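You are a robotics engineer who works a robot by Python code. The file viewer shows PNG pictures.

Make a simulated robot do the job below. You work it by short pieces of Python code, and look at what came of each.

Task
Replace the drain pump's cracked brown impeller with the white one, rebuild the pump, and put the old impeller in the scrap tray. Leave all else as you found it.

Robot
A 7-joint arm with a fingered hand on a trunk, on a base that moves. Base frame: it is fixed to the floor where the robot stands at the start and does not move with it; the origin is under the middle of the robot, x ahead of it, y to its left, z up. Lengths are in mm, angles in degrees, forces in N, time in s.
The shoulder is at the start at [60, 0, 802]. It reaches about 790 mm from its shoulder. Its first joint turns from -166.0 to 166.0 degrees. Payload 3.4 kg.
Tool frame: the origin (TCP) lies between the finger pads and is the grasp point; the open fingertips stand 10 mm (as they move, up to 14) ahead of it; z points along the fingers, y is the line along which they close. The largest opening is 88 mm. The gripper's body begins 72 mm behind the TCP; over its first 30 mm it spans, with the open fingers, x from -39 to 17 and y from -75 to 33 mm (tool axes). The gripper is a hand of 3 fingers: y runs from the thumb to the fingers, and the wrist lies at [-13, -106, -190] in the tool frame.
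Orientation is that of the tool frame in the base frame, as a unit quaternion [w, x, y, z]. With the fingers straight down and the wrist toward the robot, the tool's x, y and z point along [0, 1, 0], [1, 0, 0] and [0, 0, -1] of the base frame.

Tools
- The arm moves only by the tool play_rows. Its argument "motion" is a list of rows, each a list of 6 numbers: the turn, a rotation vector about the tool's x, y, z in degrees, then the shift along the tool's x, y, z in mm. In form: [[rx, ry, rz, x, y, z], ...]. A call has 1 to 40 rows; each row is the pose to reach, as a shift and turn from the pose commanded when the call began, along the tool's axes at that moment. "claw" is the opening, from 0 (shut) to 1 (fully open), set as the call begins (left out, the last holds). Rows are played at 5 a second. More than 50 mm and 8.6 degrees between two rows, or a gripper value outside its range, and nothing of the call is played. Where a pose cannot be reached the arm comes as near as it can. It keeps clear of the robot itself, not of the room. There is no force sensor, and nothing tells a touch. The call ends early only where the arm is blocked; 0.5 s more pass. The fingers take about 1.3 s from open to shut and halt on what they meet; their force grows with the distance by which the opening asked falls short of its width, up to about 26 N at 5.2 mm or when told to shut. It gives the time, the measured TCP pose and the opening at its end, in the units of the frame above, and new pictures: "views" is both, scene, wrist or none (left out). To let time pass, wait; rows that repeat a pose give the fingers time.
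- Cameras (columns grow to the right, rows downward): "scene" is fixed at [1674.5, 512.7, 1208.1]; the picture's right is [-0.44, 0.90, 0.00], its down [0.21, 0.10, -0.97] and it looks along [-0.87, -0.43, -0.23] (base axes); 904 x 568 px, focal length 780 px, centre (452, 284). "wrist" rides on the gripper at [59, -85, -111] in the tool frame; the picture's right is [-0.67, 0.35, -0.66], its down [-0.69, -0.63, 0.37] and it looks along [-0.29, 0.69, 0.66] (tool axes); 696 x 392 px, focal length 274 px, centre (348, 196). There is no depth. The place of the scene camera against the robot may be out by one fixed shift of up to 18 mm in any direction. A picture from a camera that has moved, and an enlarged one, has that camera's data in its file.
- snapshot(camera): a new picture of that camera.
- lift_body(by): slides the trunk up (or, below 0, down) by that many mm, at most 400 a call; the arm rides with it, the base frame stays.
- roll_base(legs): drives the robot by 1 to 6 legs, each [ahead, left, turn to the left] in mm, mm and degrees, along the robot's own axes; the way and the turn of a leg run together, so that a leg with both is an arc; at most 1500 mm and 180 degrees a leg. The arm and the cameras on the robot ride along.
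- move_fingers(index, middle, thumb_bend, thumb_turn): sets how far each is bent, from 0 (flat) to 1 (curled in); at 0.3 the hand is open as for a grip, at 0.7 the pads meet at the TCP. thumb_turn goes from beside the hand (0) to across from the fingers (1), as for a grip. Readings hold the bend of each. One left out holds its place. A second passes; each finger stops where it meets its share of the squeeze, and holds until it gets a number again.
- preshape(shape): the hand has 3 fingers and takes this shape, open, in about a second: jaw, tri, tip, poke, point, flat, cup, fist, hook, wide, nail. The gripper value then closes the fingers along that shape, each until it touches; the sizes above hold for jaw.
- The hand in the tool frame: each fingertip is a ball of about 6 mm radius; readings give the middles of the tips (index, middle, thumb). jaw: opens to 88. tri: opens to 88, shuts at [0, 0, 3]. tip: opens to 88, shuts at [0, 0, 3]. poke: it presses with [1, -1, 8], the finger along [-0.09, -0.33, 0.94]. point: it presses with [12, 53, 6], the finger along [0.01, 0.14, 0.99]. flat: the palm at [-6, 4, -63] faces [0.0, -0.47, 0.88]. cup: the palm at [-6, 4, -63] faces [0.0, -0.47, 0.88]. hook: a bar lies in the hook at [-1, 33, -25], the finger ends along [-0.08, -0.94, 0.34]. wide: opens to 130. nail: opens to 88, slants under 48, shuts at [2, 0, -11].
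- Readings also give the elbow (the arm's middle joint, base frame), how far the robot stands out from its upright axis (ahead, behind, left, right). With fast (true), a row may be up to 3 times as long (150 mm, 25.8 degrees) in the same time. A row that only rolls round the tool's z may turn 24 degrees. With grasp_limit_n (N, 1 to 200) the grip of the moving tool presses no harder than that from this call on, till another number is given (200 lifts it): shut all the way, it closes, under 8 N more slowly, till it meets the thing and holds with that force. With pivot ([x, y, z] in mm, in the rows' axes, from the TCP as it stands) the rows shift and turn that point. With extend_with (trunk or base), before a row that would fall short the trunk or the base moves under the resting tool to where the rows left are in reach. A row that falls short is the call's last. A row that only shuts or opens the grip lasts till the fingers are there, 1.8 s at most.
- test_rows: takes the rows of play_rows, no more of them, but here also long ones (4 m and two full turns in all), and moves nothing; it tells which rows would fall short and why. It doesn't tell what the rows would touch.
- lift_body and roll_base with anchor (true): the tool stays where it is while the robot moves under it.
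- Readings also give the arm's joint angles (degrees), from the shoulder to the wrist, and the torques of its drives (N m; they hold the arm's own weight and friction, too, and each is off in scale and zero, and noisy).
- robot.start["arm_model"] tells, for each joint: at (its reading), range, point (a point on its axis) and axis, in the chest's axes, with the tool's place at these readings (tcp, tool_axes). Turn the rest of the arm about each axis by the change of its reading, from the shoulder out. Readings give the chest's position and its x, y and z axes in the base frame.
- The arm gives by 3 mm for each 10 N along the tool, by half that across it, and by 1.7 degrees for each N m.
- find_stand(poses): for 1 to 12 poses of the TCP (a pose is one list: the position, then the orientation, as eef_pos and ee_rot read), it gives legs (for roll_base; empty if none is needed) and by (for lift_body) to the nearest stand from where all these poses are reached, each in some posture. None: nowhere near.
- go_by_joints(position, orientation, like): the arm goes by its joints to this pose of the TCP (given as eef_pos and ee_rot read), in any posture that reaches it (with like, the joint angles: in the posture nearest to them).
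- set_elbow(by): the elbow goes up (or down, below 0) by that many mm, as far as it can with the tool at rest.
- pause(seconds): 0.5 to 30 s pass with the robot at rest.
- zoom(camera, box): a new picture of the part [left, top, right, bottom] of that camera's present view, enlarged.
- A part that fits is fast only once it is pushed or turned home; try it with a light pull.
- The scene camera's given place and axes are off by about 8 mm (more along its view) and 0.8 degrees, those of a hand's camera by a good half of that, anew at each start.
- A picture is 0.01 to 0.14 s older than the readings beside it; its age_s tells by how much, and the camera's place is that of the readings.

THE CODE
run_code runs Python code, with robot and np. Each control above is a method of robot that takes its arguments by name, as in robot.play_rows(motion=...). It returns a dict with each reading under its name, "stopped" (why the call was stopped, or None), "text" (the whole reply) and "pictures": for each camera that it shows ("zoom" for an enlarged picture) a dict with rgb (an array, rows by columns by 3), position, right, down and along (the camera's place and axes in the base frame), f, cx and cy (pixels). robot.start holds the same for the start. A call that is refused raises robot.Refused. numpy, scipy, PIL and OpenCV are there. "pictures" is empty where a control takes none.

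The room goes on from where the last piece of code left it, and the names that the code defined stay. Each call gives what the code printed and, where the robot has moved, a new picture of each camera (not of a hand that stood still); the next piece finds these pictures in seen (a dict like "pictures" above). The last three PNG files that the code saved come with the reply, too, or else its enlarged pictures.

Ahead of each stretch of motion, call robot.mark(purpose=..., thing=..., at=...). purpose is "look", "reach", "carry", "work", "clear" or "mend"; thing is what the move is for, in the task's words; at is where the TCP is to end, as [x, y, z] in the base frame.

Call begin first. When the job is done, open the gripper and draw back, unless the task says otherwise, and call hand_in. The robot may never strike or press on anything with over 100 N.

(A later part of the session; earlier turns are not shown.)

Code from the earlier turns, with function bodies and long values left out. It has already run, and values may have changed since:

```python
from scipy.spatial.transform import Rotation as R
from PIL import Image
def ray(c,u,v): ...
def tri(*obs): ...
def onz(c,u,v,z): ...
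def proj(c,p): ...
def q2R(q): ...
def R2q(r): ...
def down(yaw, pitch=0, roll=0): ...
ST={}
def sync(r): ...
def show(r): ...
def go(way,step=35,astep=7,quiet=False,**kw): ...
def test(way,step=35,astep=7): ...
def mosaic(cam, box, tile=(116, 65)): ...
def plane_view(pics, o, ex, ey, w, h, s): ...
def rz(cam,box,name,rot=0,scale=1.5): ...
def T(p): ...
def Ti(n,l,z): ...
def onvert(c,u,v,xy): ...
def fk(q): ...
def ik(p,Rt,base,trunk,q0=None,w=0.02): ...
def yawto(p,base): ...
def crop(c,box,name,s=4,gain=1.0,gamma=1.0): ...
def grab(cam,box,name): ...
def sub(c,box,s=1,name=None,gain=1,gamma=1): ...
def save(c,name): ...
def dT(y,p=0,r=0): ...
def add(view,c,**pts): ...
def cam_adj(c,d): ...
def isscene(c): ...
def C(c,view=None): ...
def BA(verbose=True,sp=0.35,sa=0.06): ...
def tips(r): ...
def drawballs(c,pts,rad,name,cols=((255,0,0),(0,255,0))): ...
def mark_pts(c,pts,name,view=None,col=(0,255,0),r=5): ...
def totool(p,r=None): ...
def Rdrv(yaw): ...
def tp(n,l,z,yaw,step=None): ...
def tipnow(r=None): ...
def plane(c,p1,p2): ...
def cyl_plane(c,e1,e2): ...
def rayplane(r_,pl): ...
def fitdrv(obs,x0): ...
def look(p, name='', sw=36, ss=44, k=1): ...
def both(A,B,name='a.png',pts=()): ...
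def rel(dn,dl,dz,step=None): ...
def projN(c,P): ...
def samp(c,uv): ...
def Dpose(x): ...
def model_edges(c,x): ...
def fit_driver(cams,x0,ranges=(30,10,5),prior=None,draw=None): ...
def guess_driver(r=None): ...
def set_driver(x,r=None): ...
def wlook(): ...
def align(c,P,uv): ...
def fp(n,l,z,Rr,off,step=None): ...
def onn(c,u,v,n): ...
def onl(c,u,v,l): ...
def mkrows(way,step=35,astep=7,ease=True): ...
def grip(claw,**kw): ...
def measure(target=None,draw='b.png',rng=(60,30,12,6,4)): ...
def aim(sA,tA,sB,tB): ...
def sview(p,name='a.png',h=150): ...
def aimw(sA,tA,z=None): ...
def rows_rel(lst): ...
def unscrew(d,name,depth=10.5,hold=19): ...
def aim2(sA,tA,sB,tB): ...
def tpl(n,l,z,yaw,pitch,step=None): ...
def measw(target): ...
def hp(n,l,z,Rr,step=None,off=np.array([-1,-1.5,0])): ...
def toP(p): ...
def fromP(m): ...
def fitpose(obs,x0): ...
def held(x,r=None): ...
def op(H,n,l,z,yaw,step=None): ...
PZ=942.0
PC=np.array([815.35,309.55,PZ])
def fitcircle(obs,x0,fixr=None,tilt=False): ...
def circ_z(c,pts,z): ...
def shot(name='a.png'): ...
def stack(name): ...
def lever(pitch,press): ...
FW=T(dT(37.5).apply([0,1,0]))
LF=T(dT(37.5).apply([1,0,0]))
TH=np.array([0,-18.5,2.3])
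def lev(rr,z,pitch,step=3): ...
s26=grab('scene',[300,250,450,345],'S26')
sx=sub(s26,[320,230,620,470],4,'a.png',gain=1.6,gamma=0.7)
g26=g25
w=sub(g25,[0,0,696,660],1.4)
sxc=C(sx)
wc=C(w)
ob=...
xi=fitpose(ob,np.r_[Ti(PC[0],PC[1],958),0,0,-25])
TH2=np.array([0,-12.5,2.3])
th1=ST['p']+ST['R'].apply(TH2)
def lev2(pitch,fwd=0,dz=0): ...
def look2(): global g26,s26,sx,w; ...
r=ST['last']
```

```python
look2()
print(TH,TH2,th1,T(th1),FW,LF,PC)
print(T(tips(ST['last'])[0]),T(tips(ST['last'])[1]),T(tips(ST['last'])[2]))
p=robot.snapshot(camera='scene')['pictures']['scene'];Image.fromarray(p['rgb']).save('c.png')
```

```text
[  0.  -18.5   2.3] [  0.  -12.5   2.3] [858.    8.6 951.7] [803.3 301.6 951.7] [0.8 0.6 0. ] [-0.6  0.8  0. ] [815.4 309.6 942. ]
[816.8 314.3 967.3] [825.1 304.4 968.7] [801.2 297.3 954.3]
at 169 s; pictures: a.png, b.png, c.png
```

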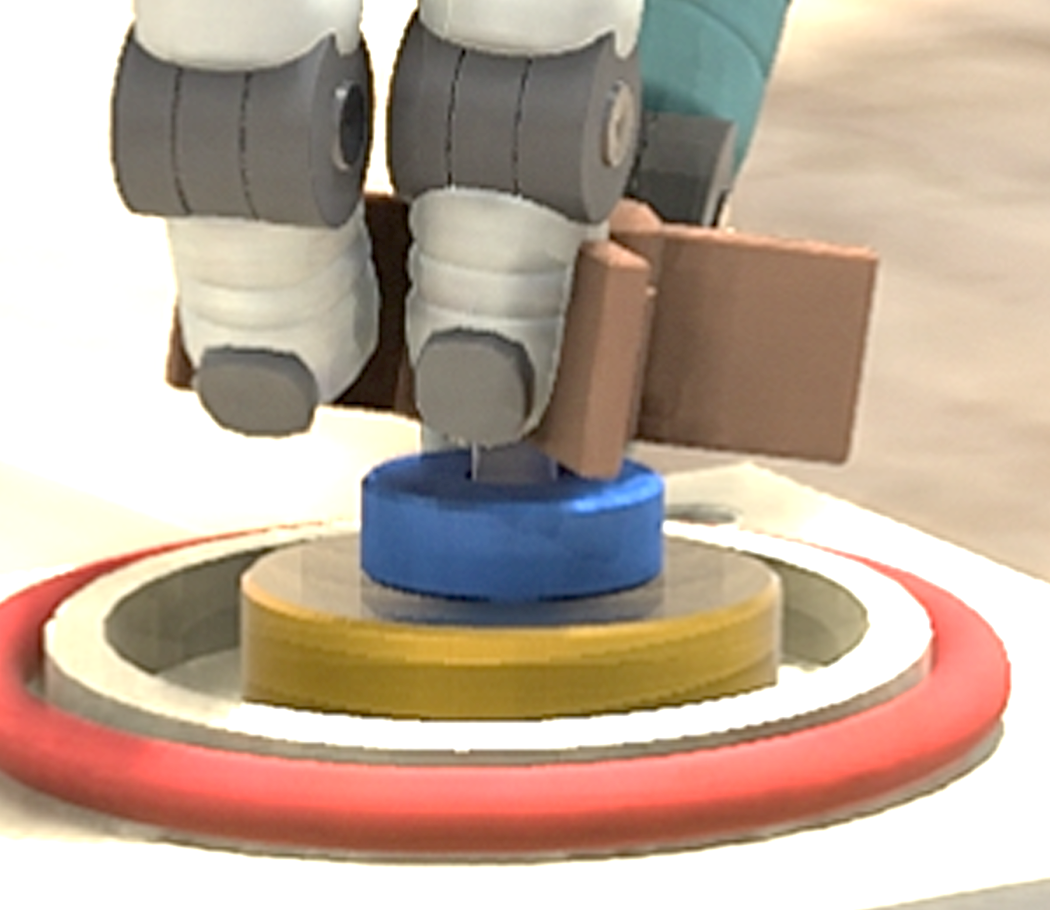

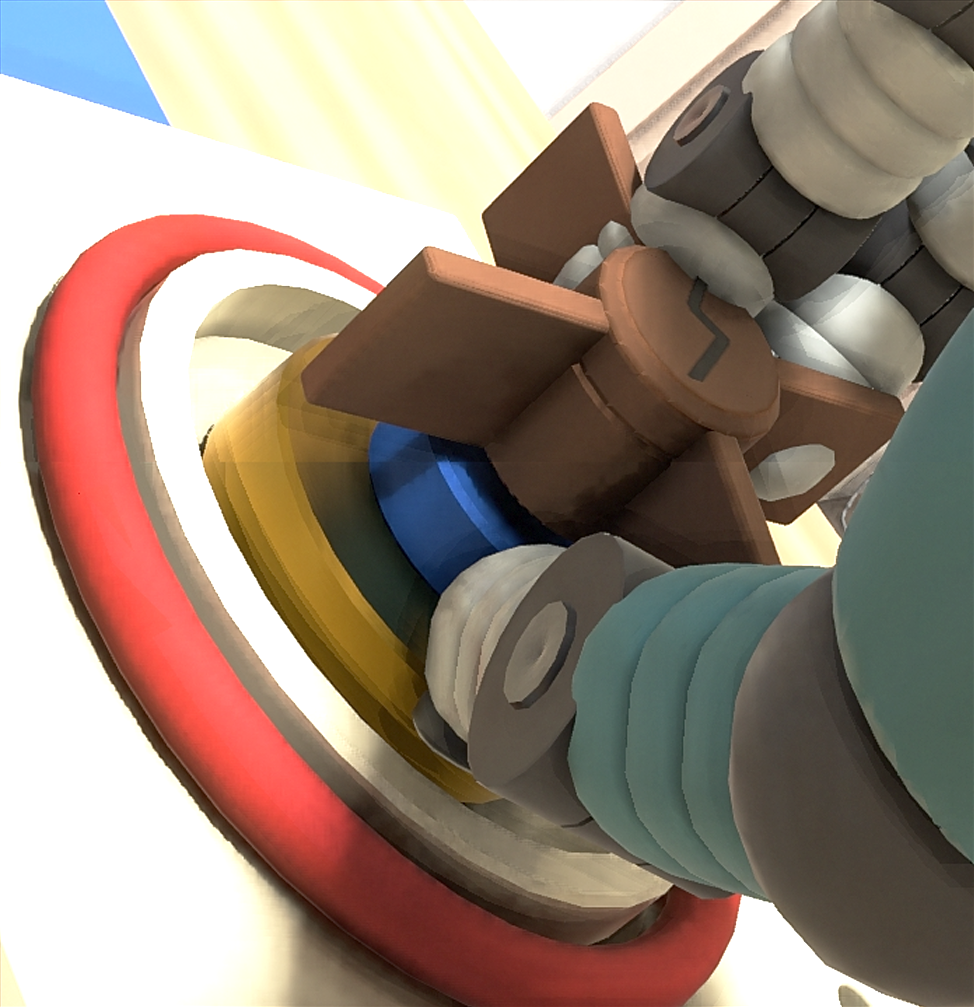

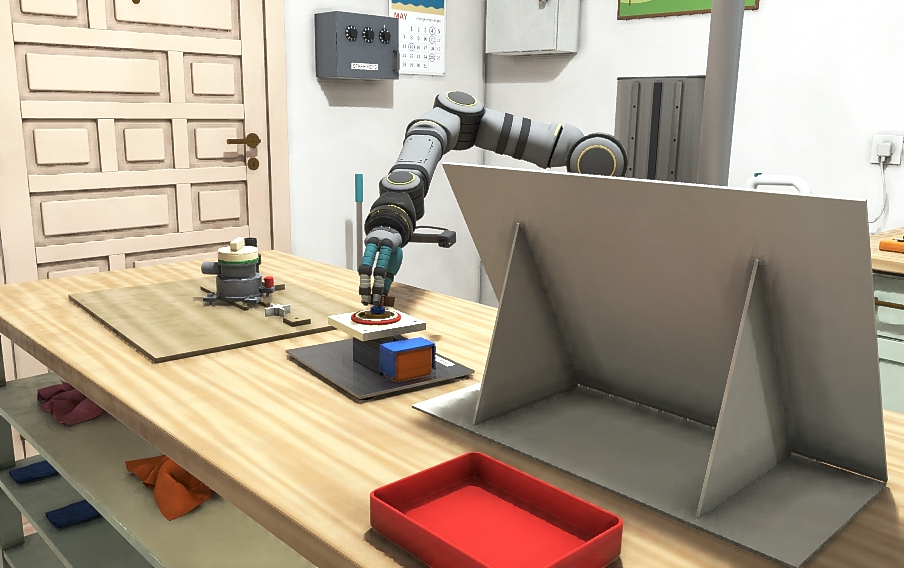

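View /workdir/runs/start0/sheet.png

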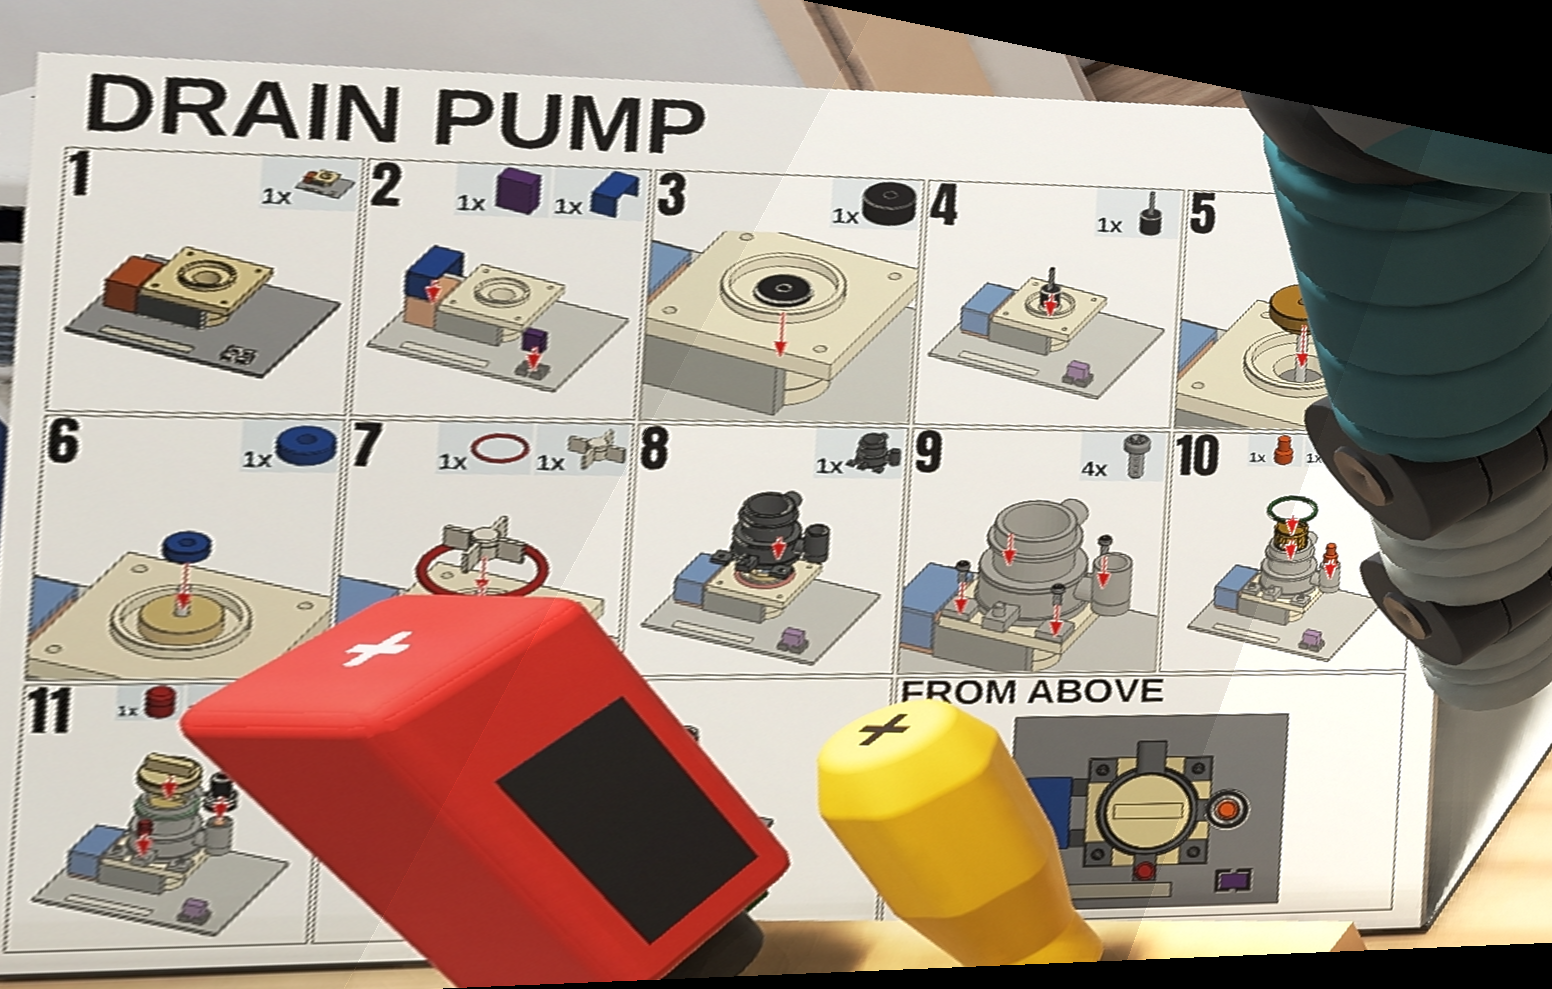

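```python
robot.mark(purpose='work',thing='brown impeller',at=[float(a) for a in ST['last']['eef_pos']])
r=robot.move_fingers(index=0.5,middle=0.5);ST['last']=r
print(r['text'])
print([T(t) for t in tips(r)])
look2()
```

```text
clock: 169.8
eef_pos: [866.5, 9.7, 962.1]
ee_rot: [0.163, 0.569, 0.775, 0.221]
width: 25.6
shape: fingers
bend: [0.5, 0.5, 0.61, 1.0]
fingertips: [[2.8, 27.6, 3.0], [-10.3, 26.2, 3.4], [-1.7, -12.6, 0.7]]
joint angles: [55.5, 73.7, 70.5, 99.2, 13.2, -0.7, -89.0]
joint torques: [-1.84, -7.95, 5.18, -1.4, -0.05, 0.0, 0.0]
elbow: [402.6, -120.4, 1170.8]
trunk travel left (down, up): [-583.0, 7.0]
robot x, y, heading: [251.4, 139.5, -20.4]
stands out: [663.0, 277.0, 268.0, 276.0]
chest position: [250.4, 140.0, 1110.5]
chest axes: [[0.9381, -0.3464, 0.0011], [0.3464, 0.9381, 0.0003], [-0.0011, 0.0001, 1.0]]
[array([829.1, 322.9, 974.1]), array([836.3, 311.9, 973.1]), array([803.8, 297.8, 954.9])]
at 170 s; pictures: scene, wrist, a.png, b.png
```

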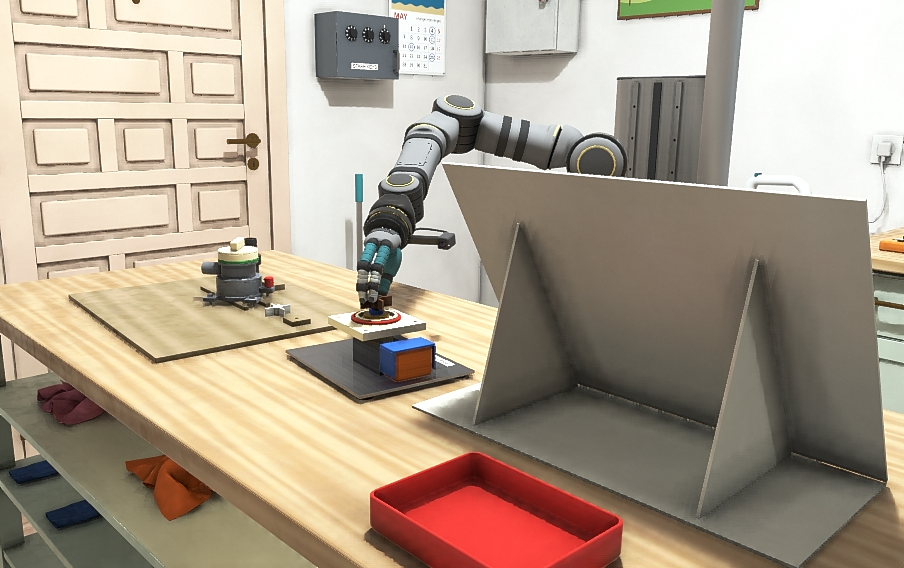

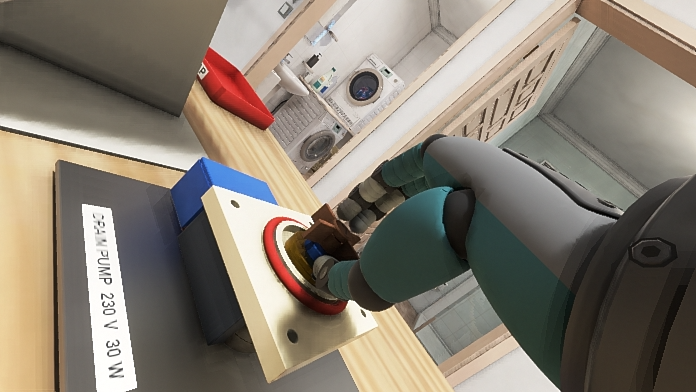

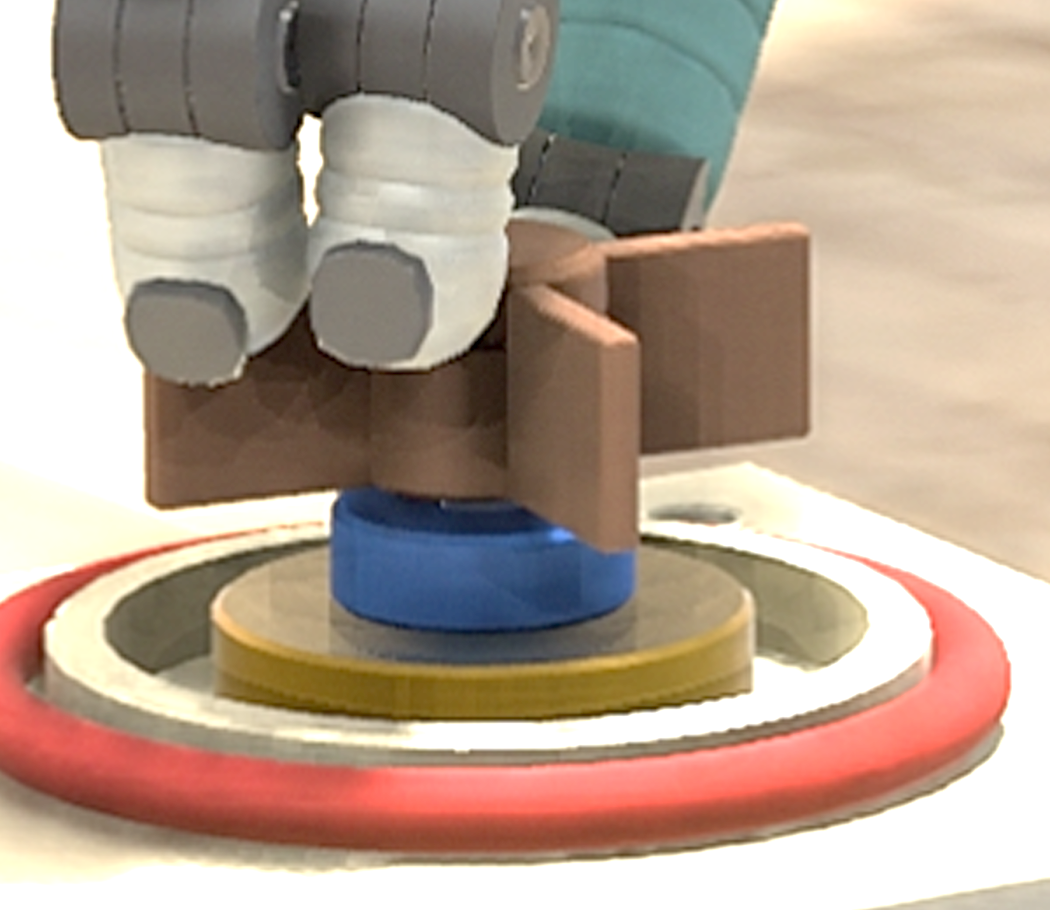

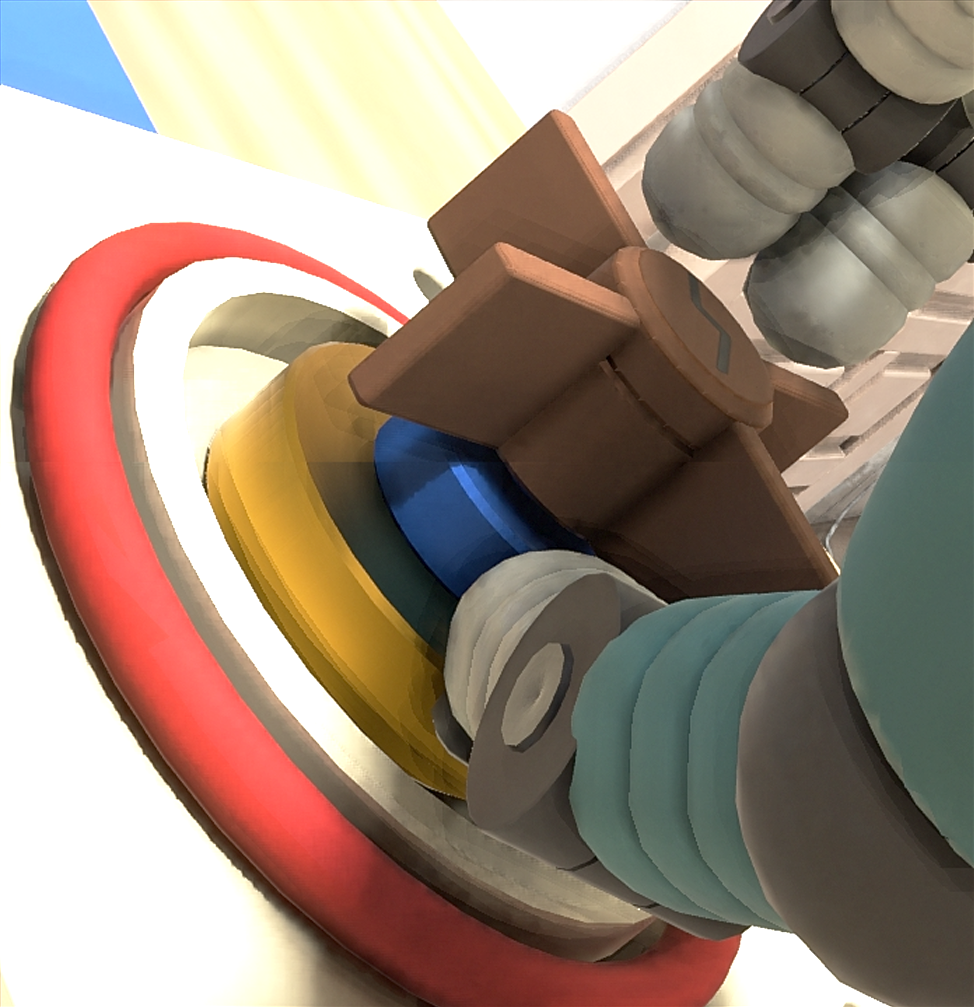

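```python
cs=C(sx);cw=C(w)
# vane corners: (scene px),(wrist px)
for nm,a,b in [('right top',(806,228),(503,245)),('right bot',(808,433),(352,385)),('near top',(620,340),(557,113)),('near bot',(618,548),(430,228))]:
    p,e=tri((cs,*a),(cw,*b));t=T(p);d=t-PC;print(nm,t,e,np.hypot(*d[:2]),np.degrees(np.arctan2(d[1],d[0])))
```

```text
right top [797.2 316.6 971. ] [0.3, 0.3] 19.459369101910227 158.64622204150913
right bot [796.9 316.3 958.3] [0.4, 0.4] 19.610236730753694 159.83223830506586
near top [822.4 330.8 970.8] [0.1, 0.1] 22.376790213514248 71.60956656023468
near bot [822.4 330.6 958.2] [0.0, 0.0] 22.20688234745408 71.53105419443503
at 170 s; pictures: none, as the robot has not moved
```

```python
def u2(a): return np.array([np.cos(np.radians(a)),np.sin(np.radians(a)),0])
THn=np.array(ST['last']['fingertips'][2])
R1=dT(30,20);t1=PC*[1,1,0]+u2(212)*17.5+[0,0,963]
w1=(Ti(*t1)-R1.apply(THn),R1,5)
R0=dT(36,29);t0=PC*[1,1,0]+u2(222)*17.5+[0,0,958]
w0=(Ti(*t0)-R0.apply(THn),R0,4)
HOFF=np.array([-2,-2.5,0])
w2=hp(PC[0],PC[1],967,dT(25.5,0),6,off=HOFF)
robot.mark(purpose='reach',thing='brown impeller',at=[float(a) for a in w2[0]])
r=go([w0,w1],astep=6,quiet=True);print([T(t) for t in tips(r)],r['joint angles'])
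r=go([w2],astep=6,claw=0.45);print([T(t) for t in tips(r)],r['joint angles'])
look2()
```

```text
[array([832.7, 324.5, 975. ]), array([840.4, 311.1, 974.9]), array([801.2, 298.9, 962.6])] [41.6, 50.7, 54.0, 98.5, 27.5, -0.3, -75.4]
{'stopped': None, 'clock': 172.9, 'eef_pos': [872.5, 13.4, 967.6], 'ee_rot': [0.143, 0.546, 0.8, 0.205], 'width': 39.0, 'bend': [0.52, 0.52, 0.52, 1.0], 'joint angles': [50.8, 67.7, 66.2, 94.3, 16.4, 6.9, -87.2], 'joint torques': [-0.3, -9.76, 5.28, -2.13, 0.02, -0.02, 0.08], 'robot x, y, heading': [251.4, 139.5, -20.4], 'trunk travel left (down, up)': [-583.0, 7.0], 'elbow': [417.1, -104.4, 1196.5]}
err [-0.9 -1.3 -0.6] [-0.3 -0.  -0.2]
[array([829.1, 331.3, 977.4]), array([839.2, 319.9, 977.4]), array([798.9, 297.5, 953.1])] [50.8, 67.7, 66.2, 94.3, 16.4, 6.9, -87.2]
at 173 s; pictures: scene, wrist, a.png, b.png
```

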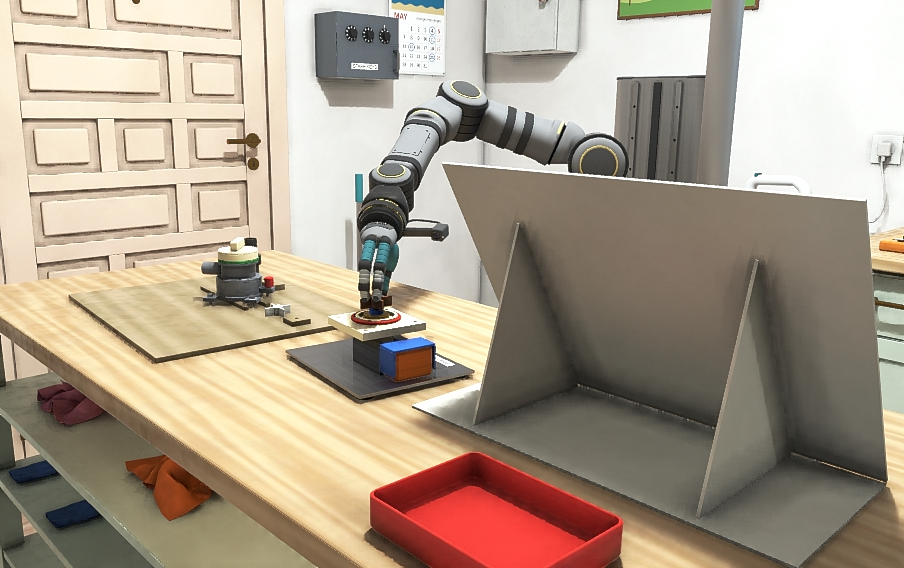

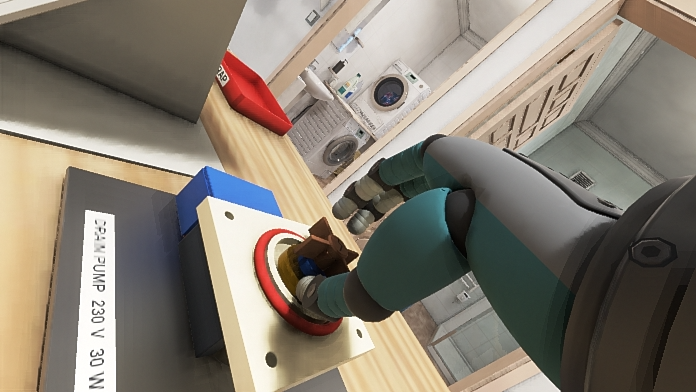

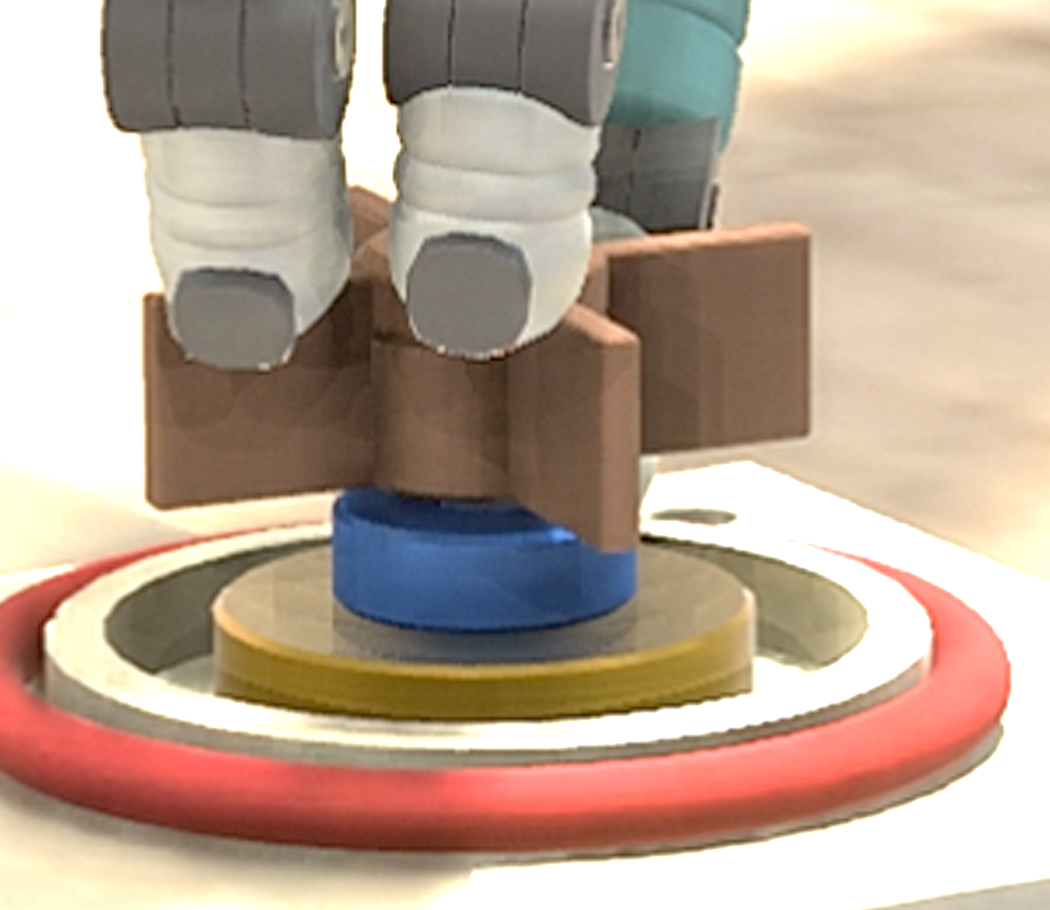

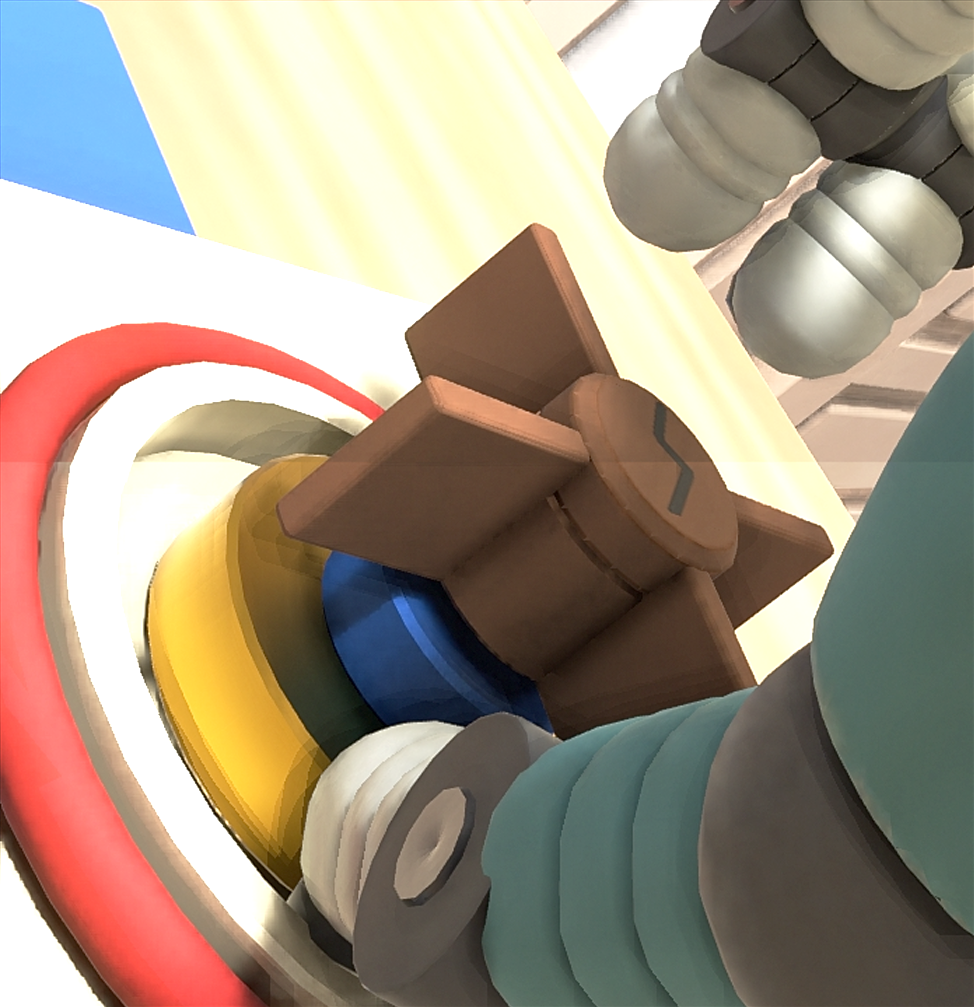

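```python
import types
used={}
for k,v in list(globals().items()):
    if isinstance(v,types.FunctionType) and v.__module__==go.__module__:
        def names(co):
            s=set(co.co_names)
            for c in co.co_consts:
                if isinstance(c,types.CodeType): s|=names(c)
            return s
        for n in names(v.__code__):
            if n in globals() and not isinstance(globals()[n],(types.FunctionType,types.ModuleType,type)): used.setdefault(n,[]).append(k)
for n,v in used.items(): print(n,v)
```

```text
R0 ['down']
ST ['sync', 'mkrows', 'go', 'grab', 'totool', 'tipnow', 'rel', 'guess_driver', 'set_driver', 'grip', 'measure', 'aim', 'aimw', 'rows_rel', 'unscrew', 'aim2', 'measw', 'held']
robot ['go', 'test', 'mosaic', 'rz', 'grab', 'look', 'grip', 'sview', 'rows_rel', 'unscrew', 'shot', 'stack']
ll ['T', 'Ti', 'onl']
nn ['T', 'Ti', 'onn']
AX ['fk']
Q0 ['fk']
AM ['fk']
PT ['fk']
TA ['fk']
x ['ik', 'BA', 'fitdrv', 'fit_driver', 'fitpose', 'fitcircle']
RG ['ik']
V ['grab']
OBS ['add', 'BA']
CAL ['C', 'BA']
EXTRA ['BA']
LM ['BA']
DR ['Rdrv', 'tp', 'tipnow', 'guess_driver', 'set_driver', 'aim', 'aimw', 'tpl']
S0 ['look', 'measure', 'sview']
H0 ['model_edges']
e2 ['toP', 'fromP']
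PC ['toP', 'fromP', 'lev']
e1 ['toP', 'fromP']
Rb0 ['lever']
th0 ['lever']
TH ['lever', 'lev']
FW ['lev', 'lev2']
LF ['lev']
TH2 ['lev2']
th1 ['lev2']
g26 ['look2']
sx ['look2']
s26 ['look2']
w ['look2']
at 173 s; pictures: none, as the robot has not moved
```

```python
R0=R.from_matrix(np.array([[0,1,0],[1,0,0],[0,0,-1]],float).T)
assert np.allclose(dT(20,0).as_matrix()[:,0],[0,1,0])
def ypr(Rr):
    e=(Rr*R0.inv()).as_euler('ZYX',degrees=True);return np.array([e[0]+20,-e[1],e[2]])
print(ypr(ST['R']))
w2=hp(PC[0],PC[1],967.5,dT(25.5,0),6,off=HOFF)
wm=hp(PC[0]+1,PC[1]+1,970,dT(36,20),6,off=HOFF)
for ww in (wm,w2): print([T(ww[0]+ww[1].apply(t)) for t in np.array(ST['last']['fingertips'])])
r=go([wm,w2],astep=7);print([T(t) for t in tips(r)],r['joint angles'],ypr(q2R(r['ee_rot'])))
look2()
```

```text
[41.5 29.  -0. ]
[array([833.7, 333.2, 976.9]), array([842.7, 320.9, 976.8]), array([797.9, 300.5, 959.8])]
[array([837.1, 328.9, 964.6]), array([843.8, 315.2, 964.5]), array([793.3, 302. , 965.1])]
{'stopped': None, 'clock': 174.6, 'eef_pos': [873.4, 14.6, 967.8], 'ee_rot': [0.003, 0.671, 0.741, 0.001], 'width': 39.4, 'bend': [0.52, 0.52, 0.52, 1.0], 'joint angles': [0.9, 40.6, 8.0, 80.4, 18.8, 25.5, -36.9], 'joint torques': [-0.67, -12.85, 0.69, -5.3, 0.04, -0.48, 0.06], 'robot x, y, heading': [251.4, 139.5, -20.4], 'trunk travel left (down, up)': [-583.0, 7.0], 'elbow': [490.2, 55.7, 1284.4]}
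err [-0.9  0.4  0.3] [-0.1 -0.3  0.2]
[array([836.1, 329. , 965. ]), array([842.8, 315.3, 965. ]), array([792.5, 300.9, 964.7])] [0.9, 40.6, 8.0, 80.4, 18.8, 25.5, -36.9] [25.7  0.3 -0.2]
at 175 s; pictures: scene, wrist, a.png, b.png
```

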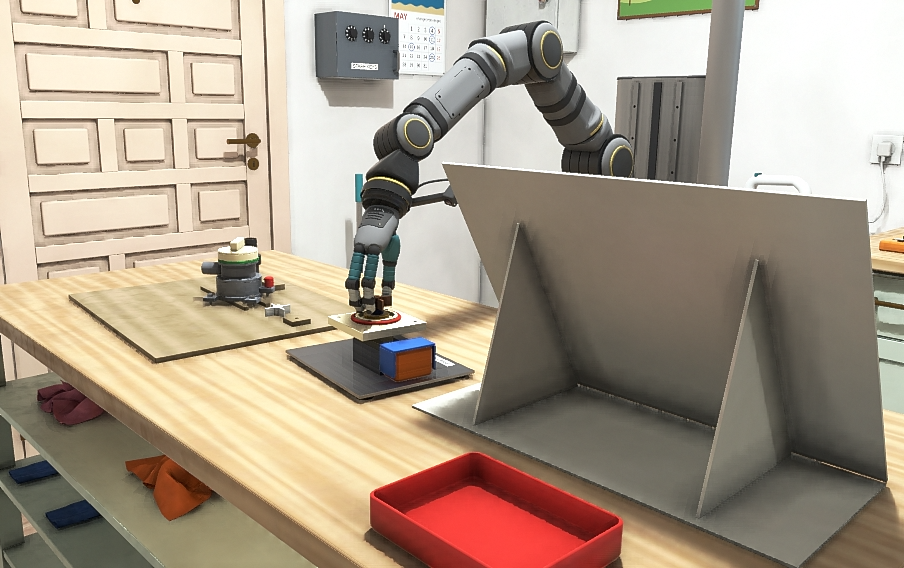

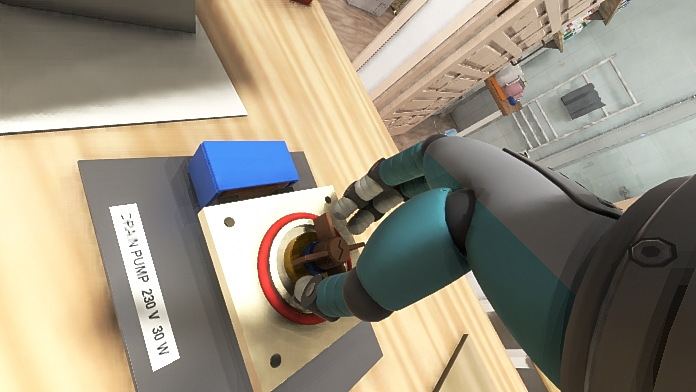

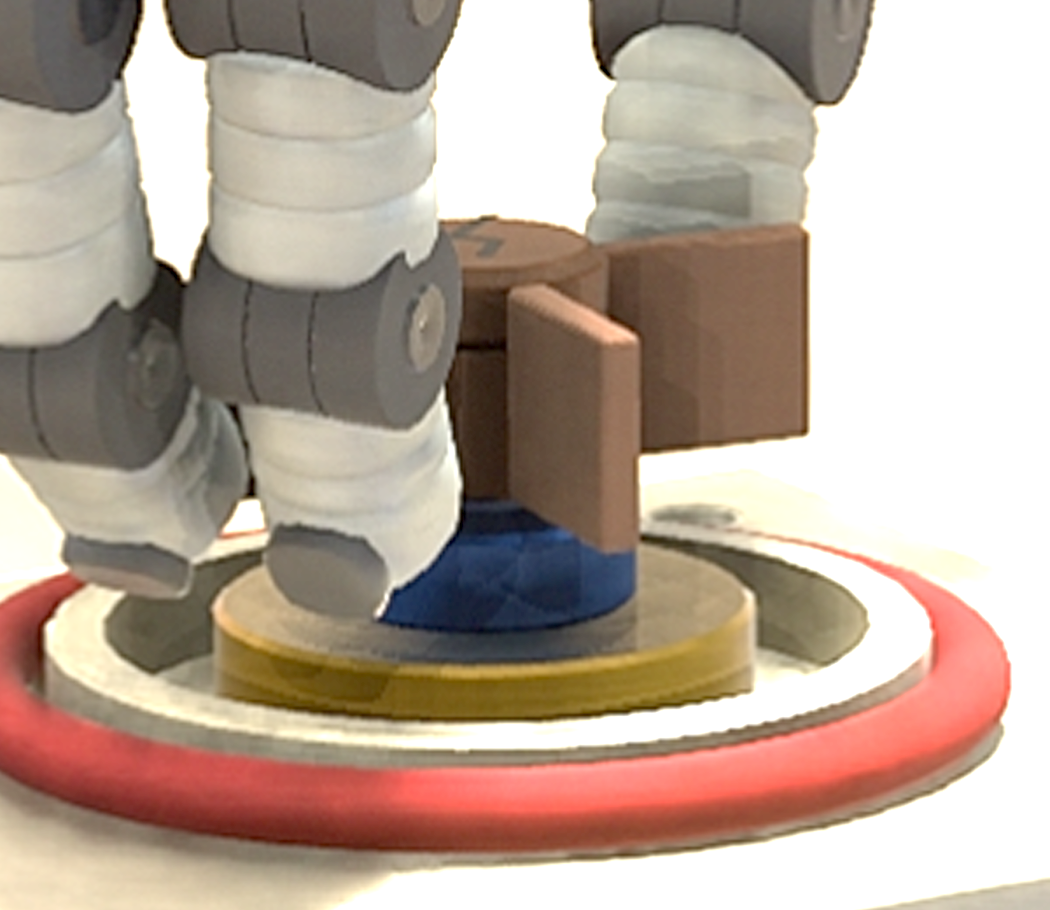

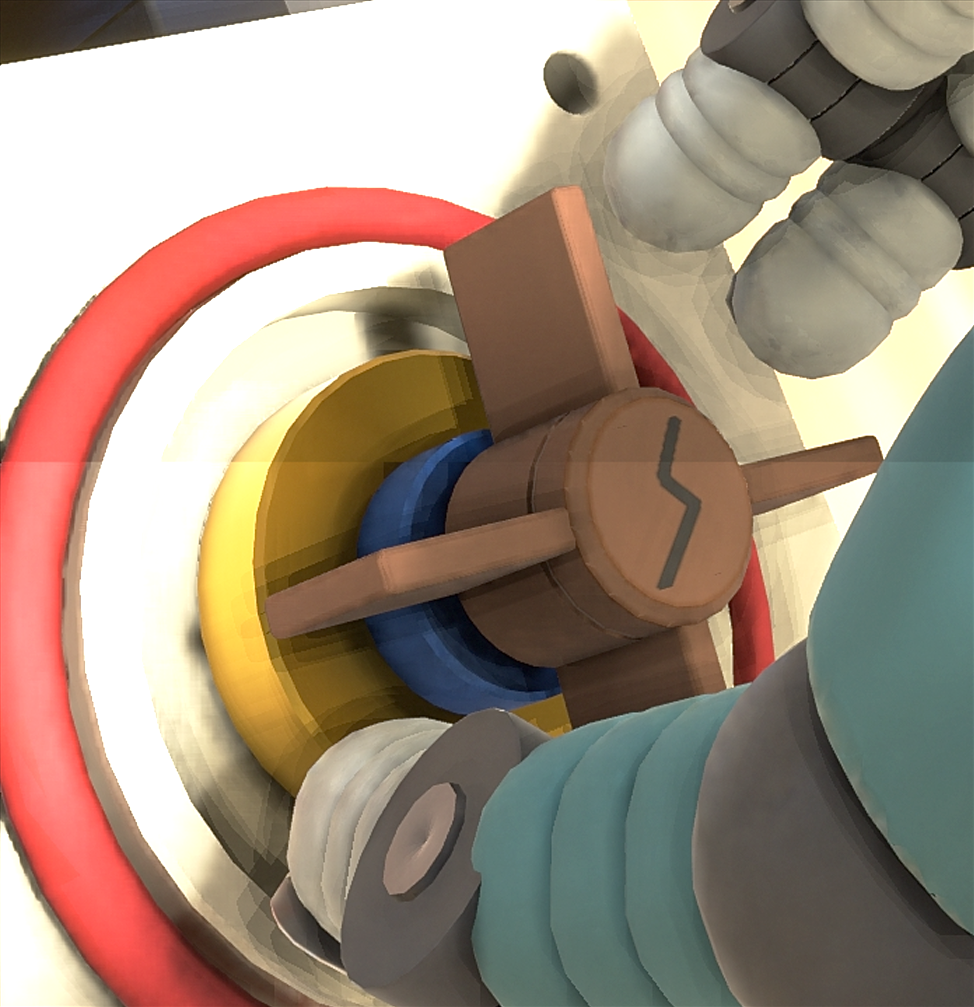

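```python
r=grip(0,grasp_limit_n=8)
robot.mark(purpose='work',thing='brown impeller',at=[float(a) for a in ST['p']+[0,0,9]])
r=rows_rel([(0,0,2),(0,0,5),(0,0,9)])
look2()
```

```text
grip 15.2 [0.65, 0.65, 0.62, 1.0] [[5.5, 11.4, 2.6], [-8.8, 11.6, 2.6], [0.1, -13.7, 1.8]] None
t 177.4 tip [816.9 308.8 795.9] err [ 2.  -0.8  0.1] [0.02, -12.64, 1.1, -5.61, 0.16, -0.32, 0.02] [[5.4, 11.0, 3.1], [-8.8, 11.6, 2.6], [0.1, -13.7, 1.8]]
at 177 s; pictures: scene, wrist, a.png, b.png
```

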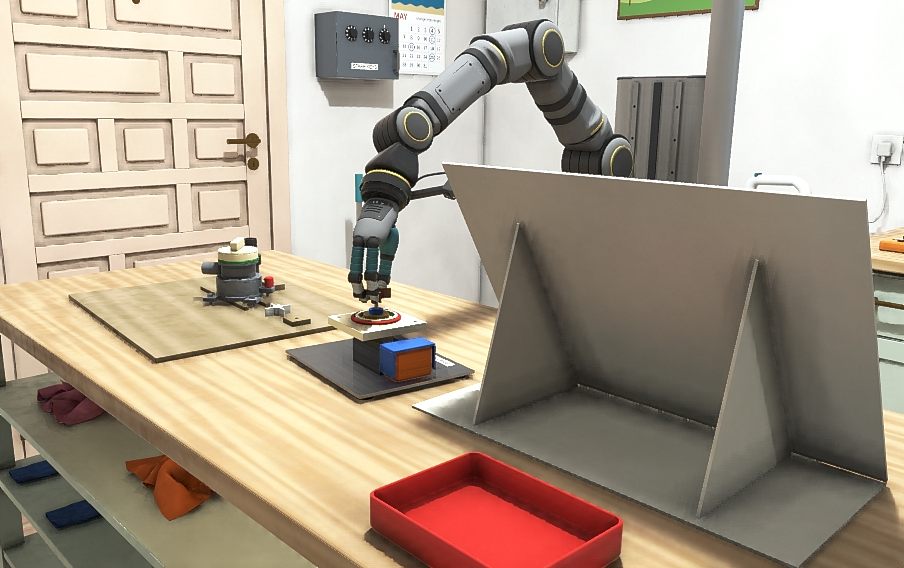

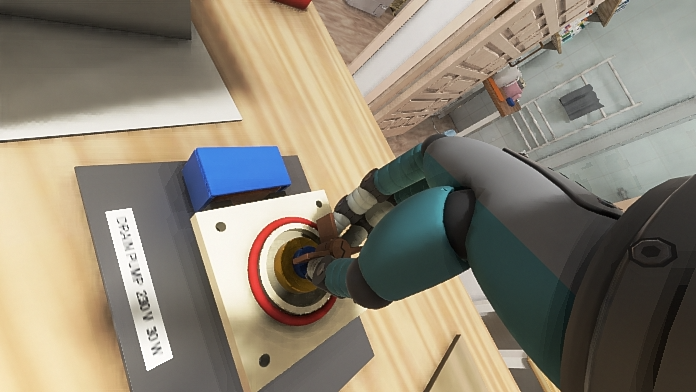

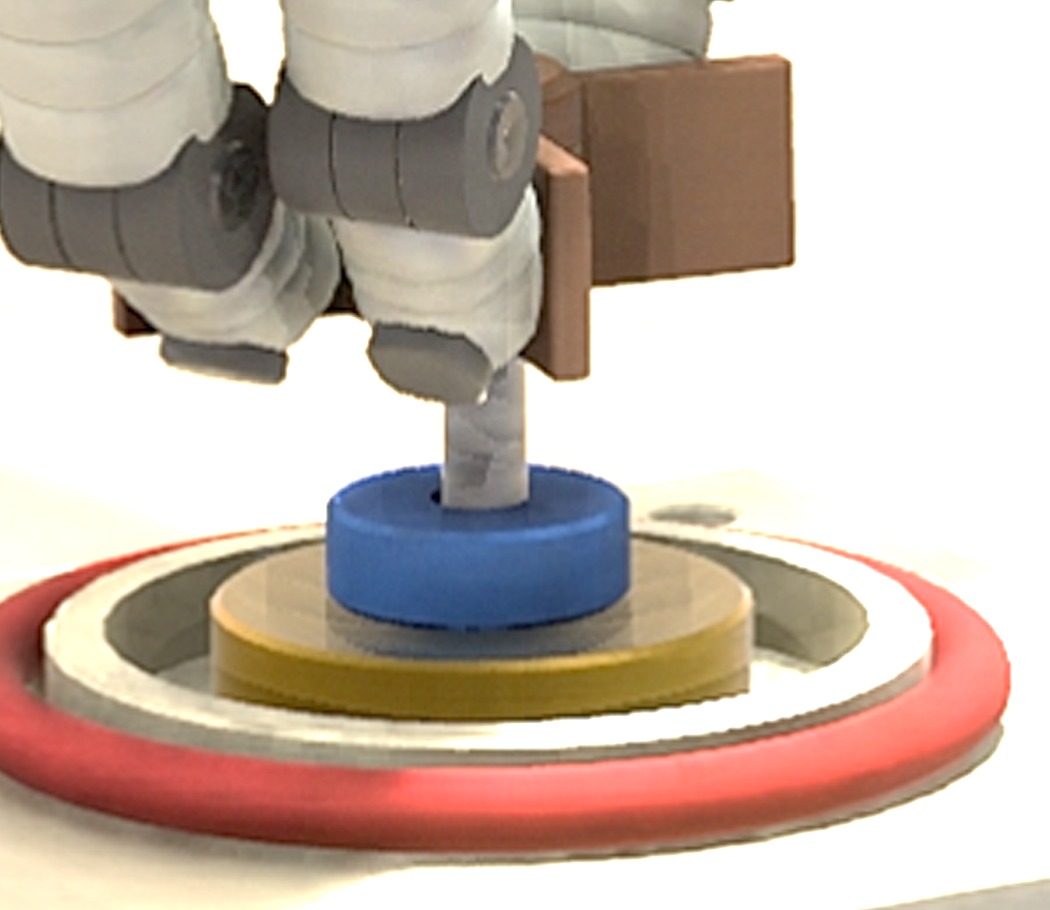

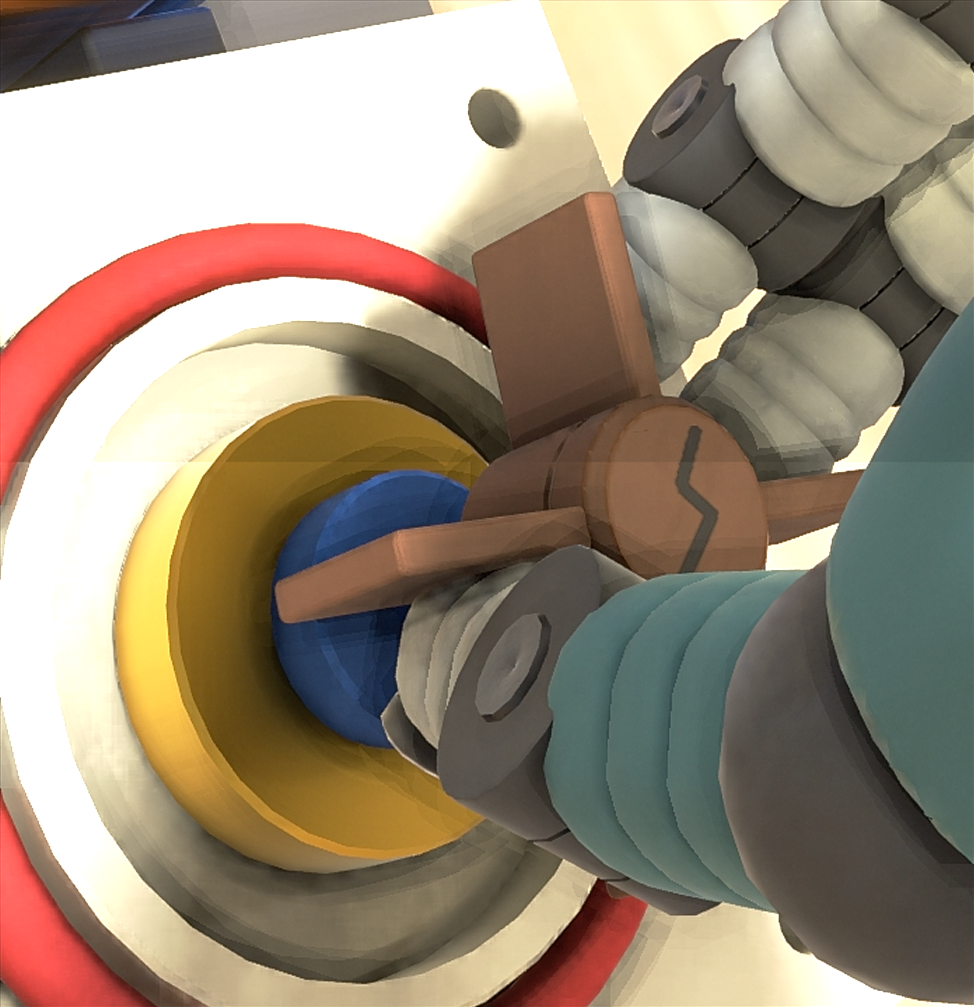

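```python
r=rows_rel([(0,0,4),(0,0,12),(0,0,20)])
look2()
cs=C(seen['scene'])
for uv in [(68,294),(156,360),(330,327),(300,290)]: print(uv,T(onz(cs,*uv,886.3)))
sm=grab('scene',[180,225,345,345],'Sm');sm2=sub(sm,[0,0,990,720],1.2,'c.png',gain=1.2,gamma=.85)
```

```text
t 178.4 tip [815.9 309.1 815.3] err [ 0.9 -0.6 -0.5] [-0.08, -12.18, 0.82, -6.04, 0.11, -0.4, 0.04] [[5.4, 11.0, 3.1], [-8.8, 11.6, 2.6], [0.1, -13.7, 1.8]]
(68, 294) [ 988.3 -304.1  886.3]
(156, 360) [1021.4  124.3  886.3]
(330, 327) [769.5 140.4 886.3]
(300, 290) [675.8 -85.4 886.3]
at 178 s; pictures: scene, wrist, a.png, b.png, c.png
```

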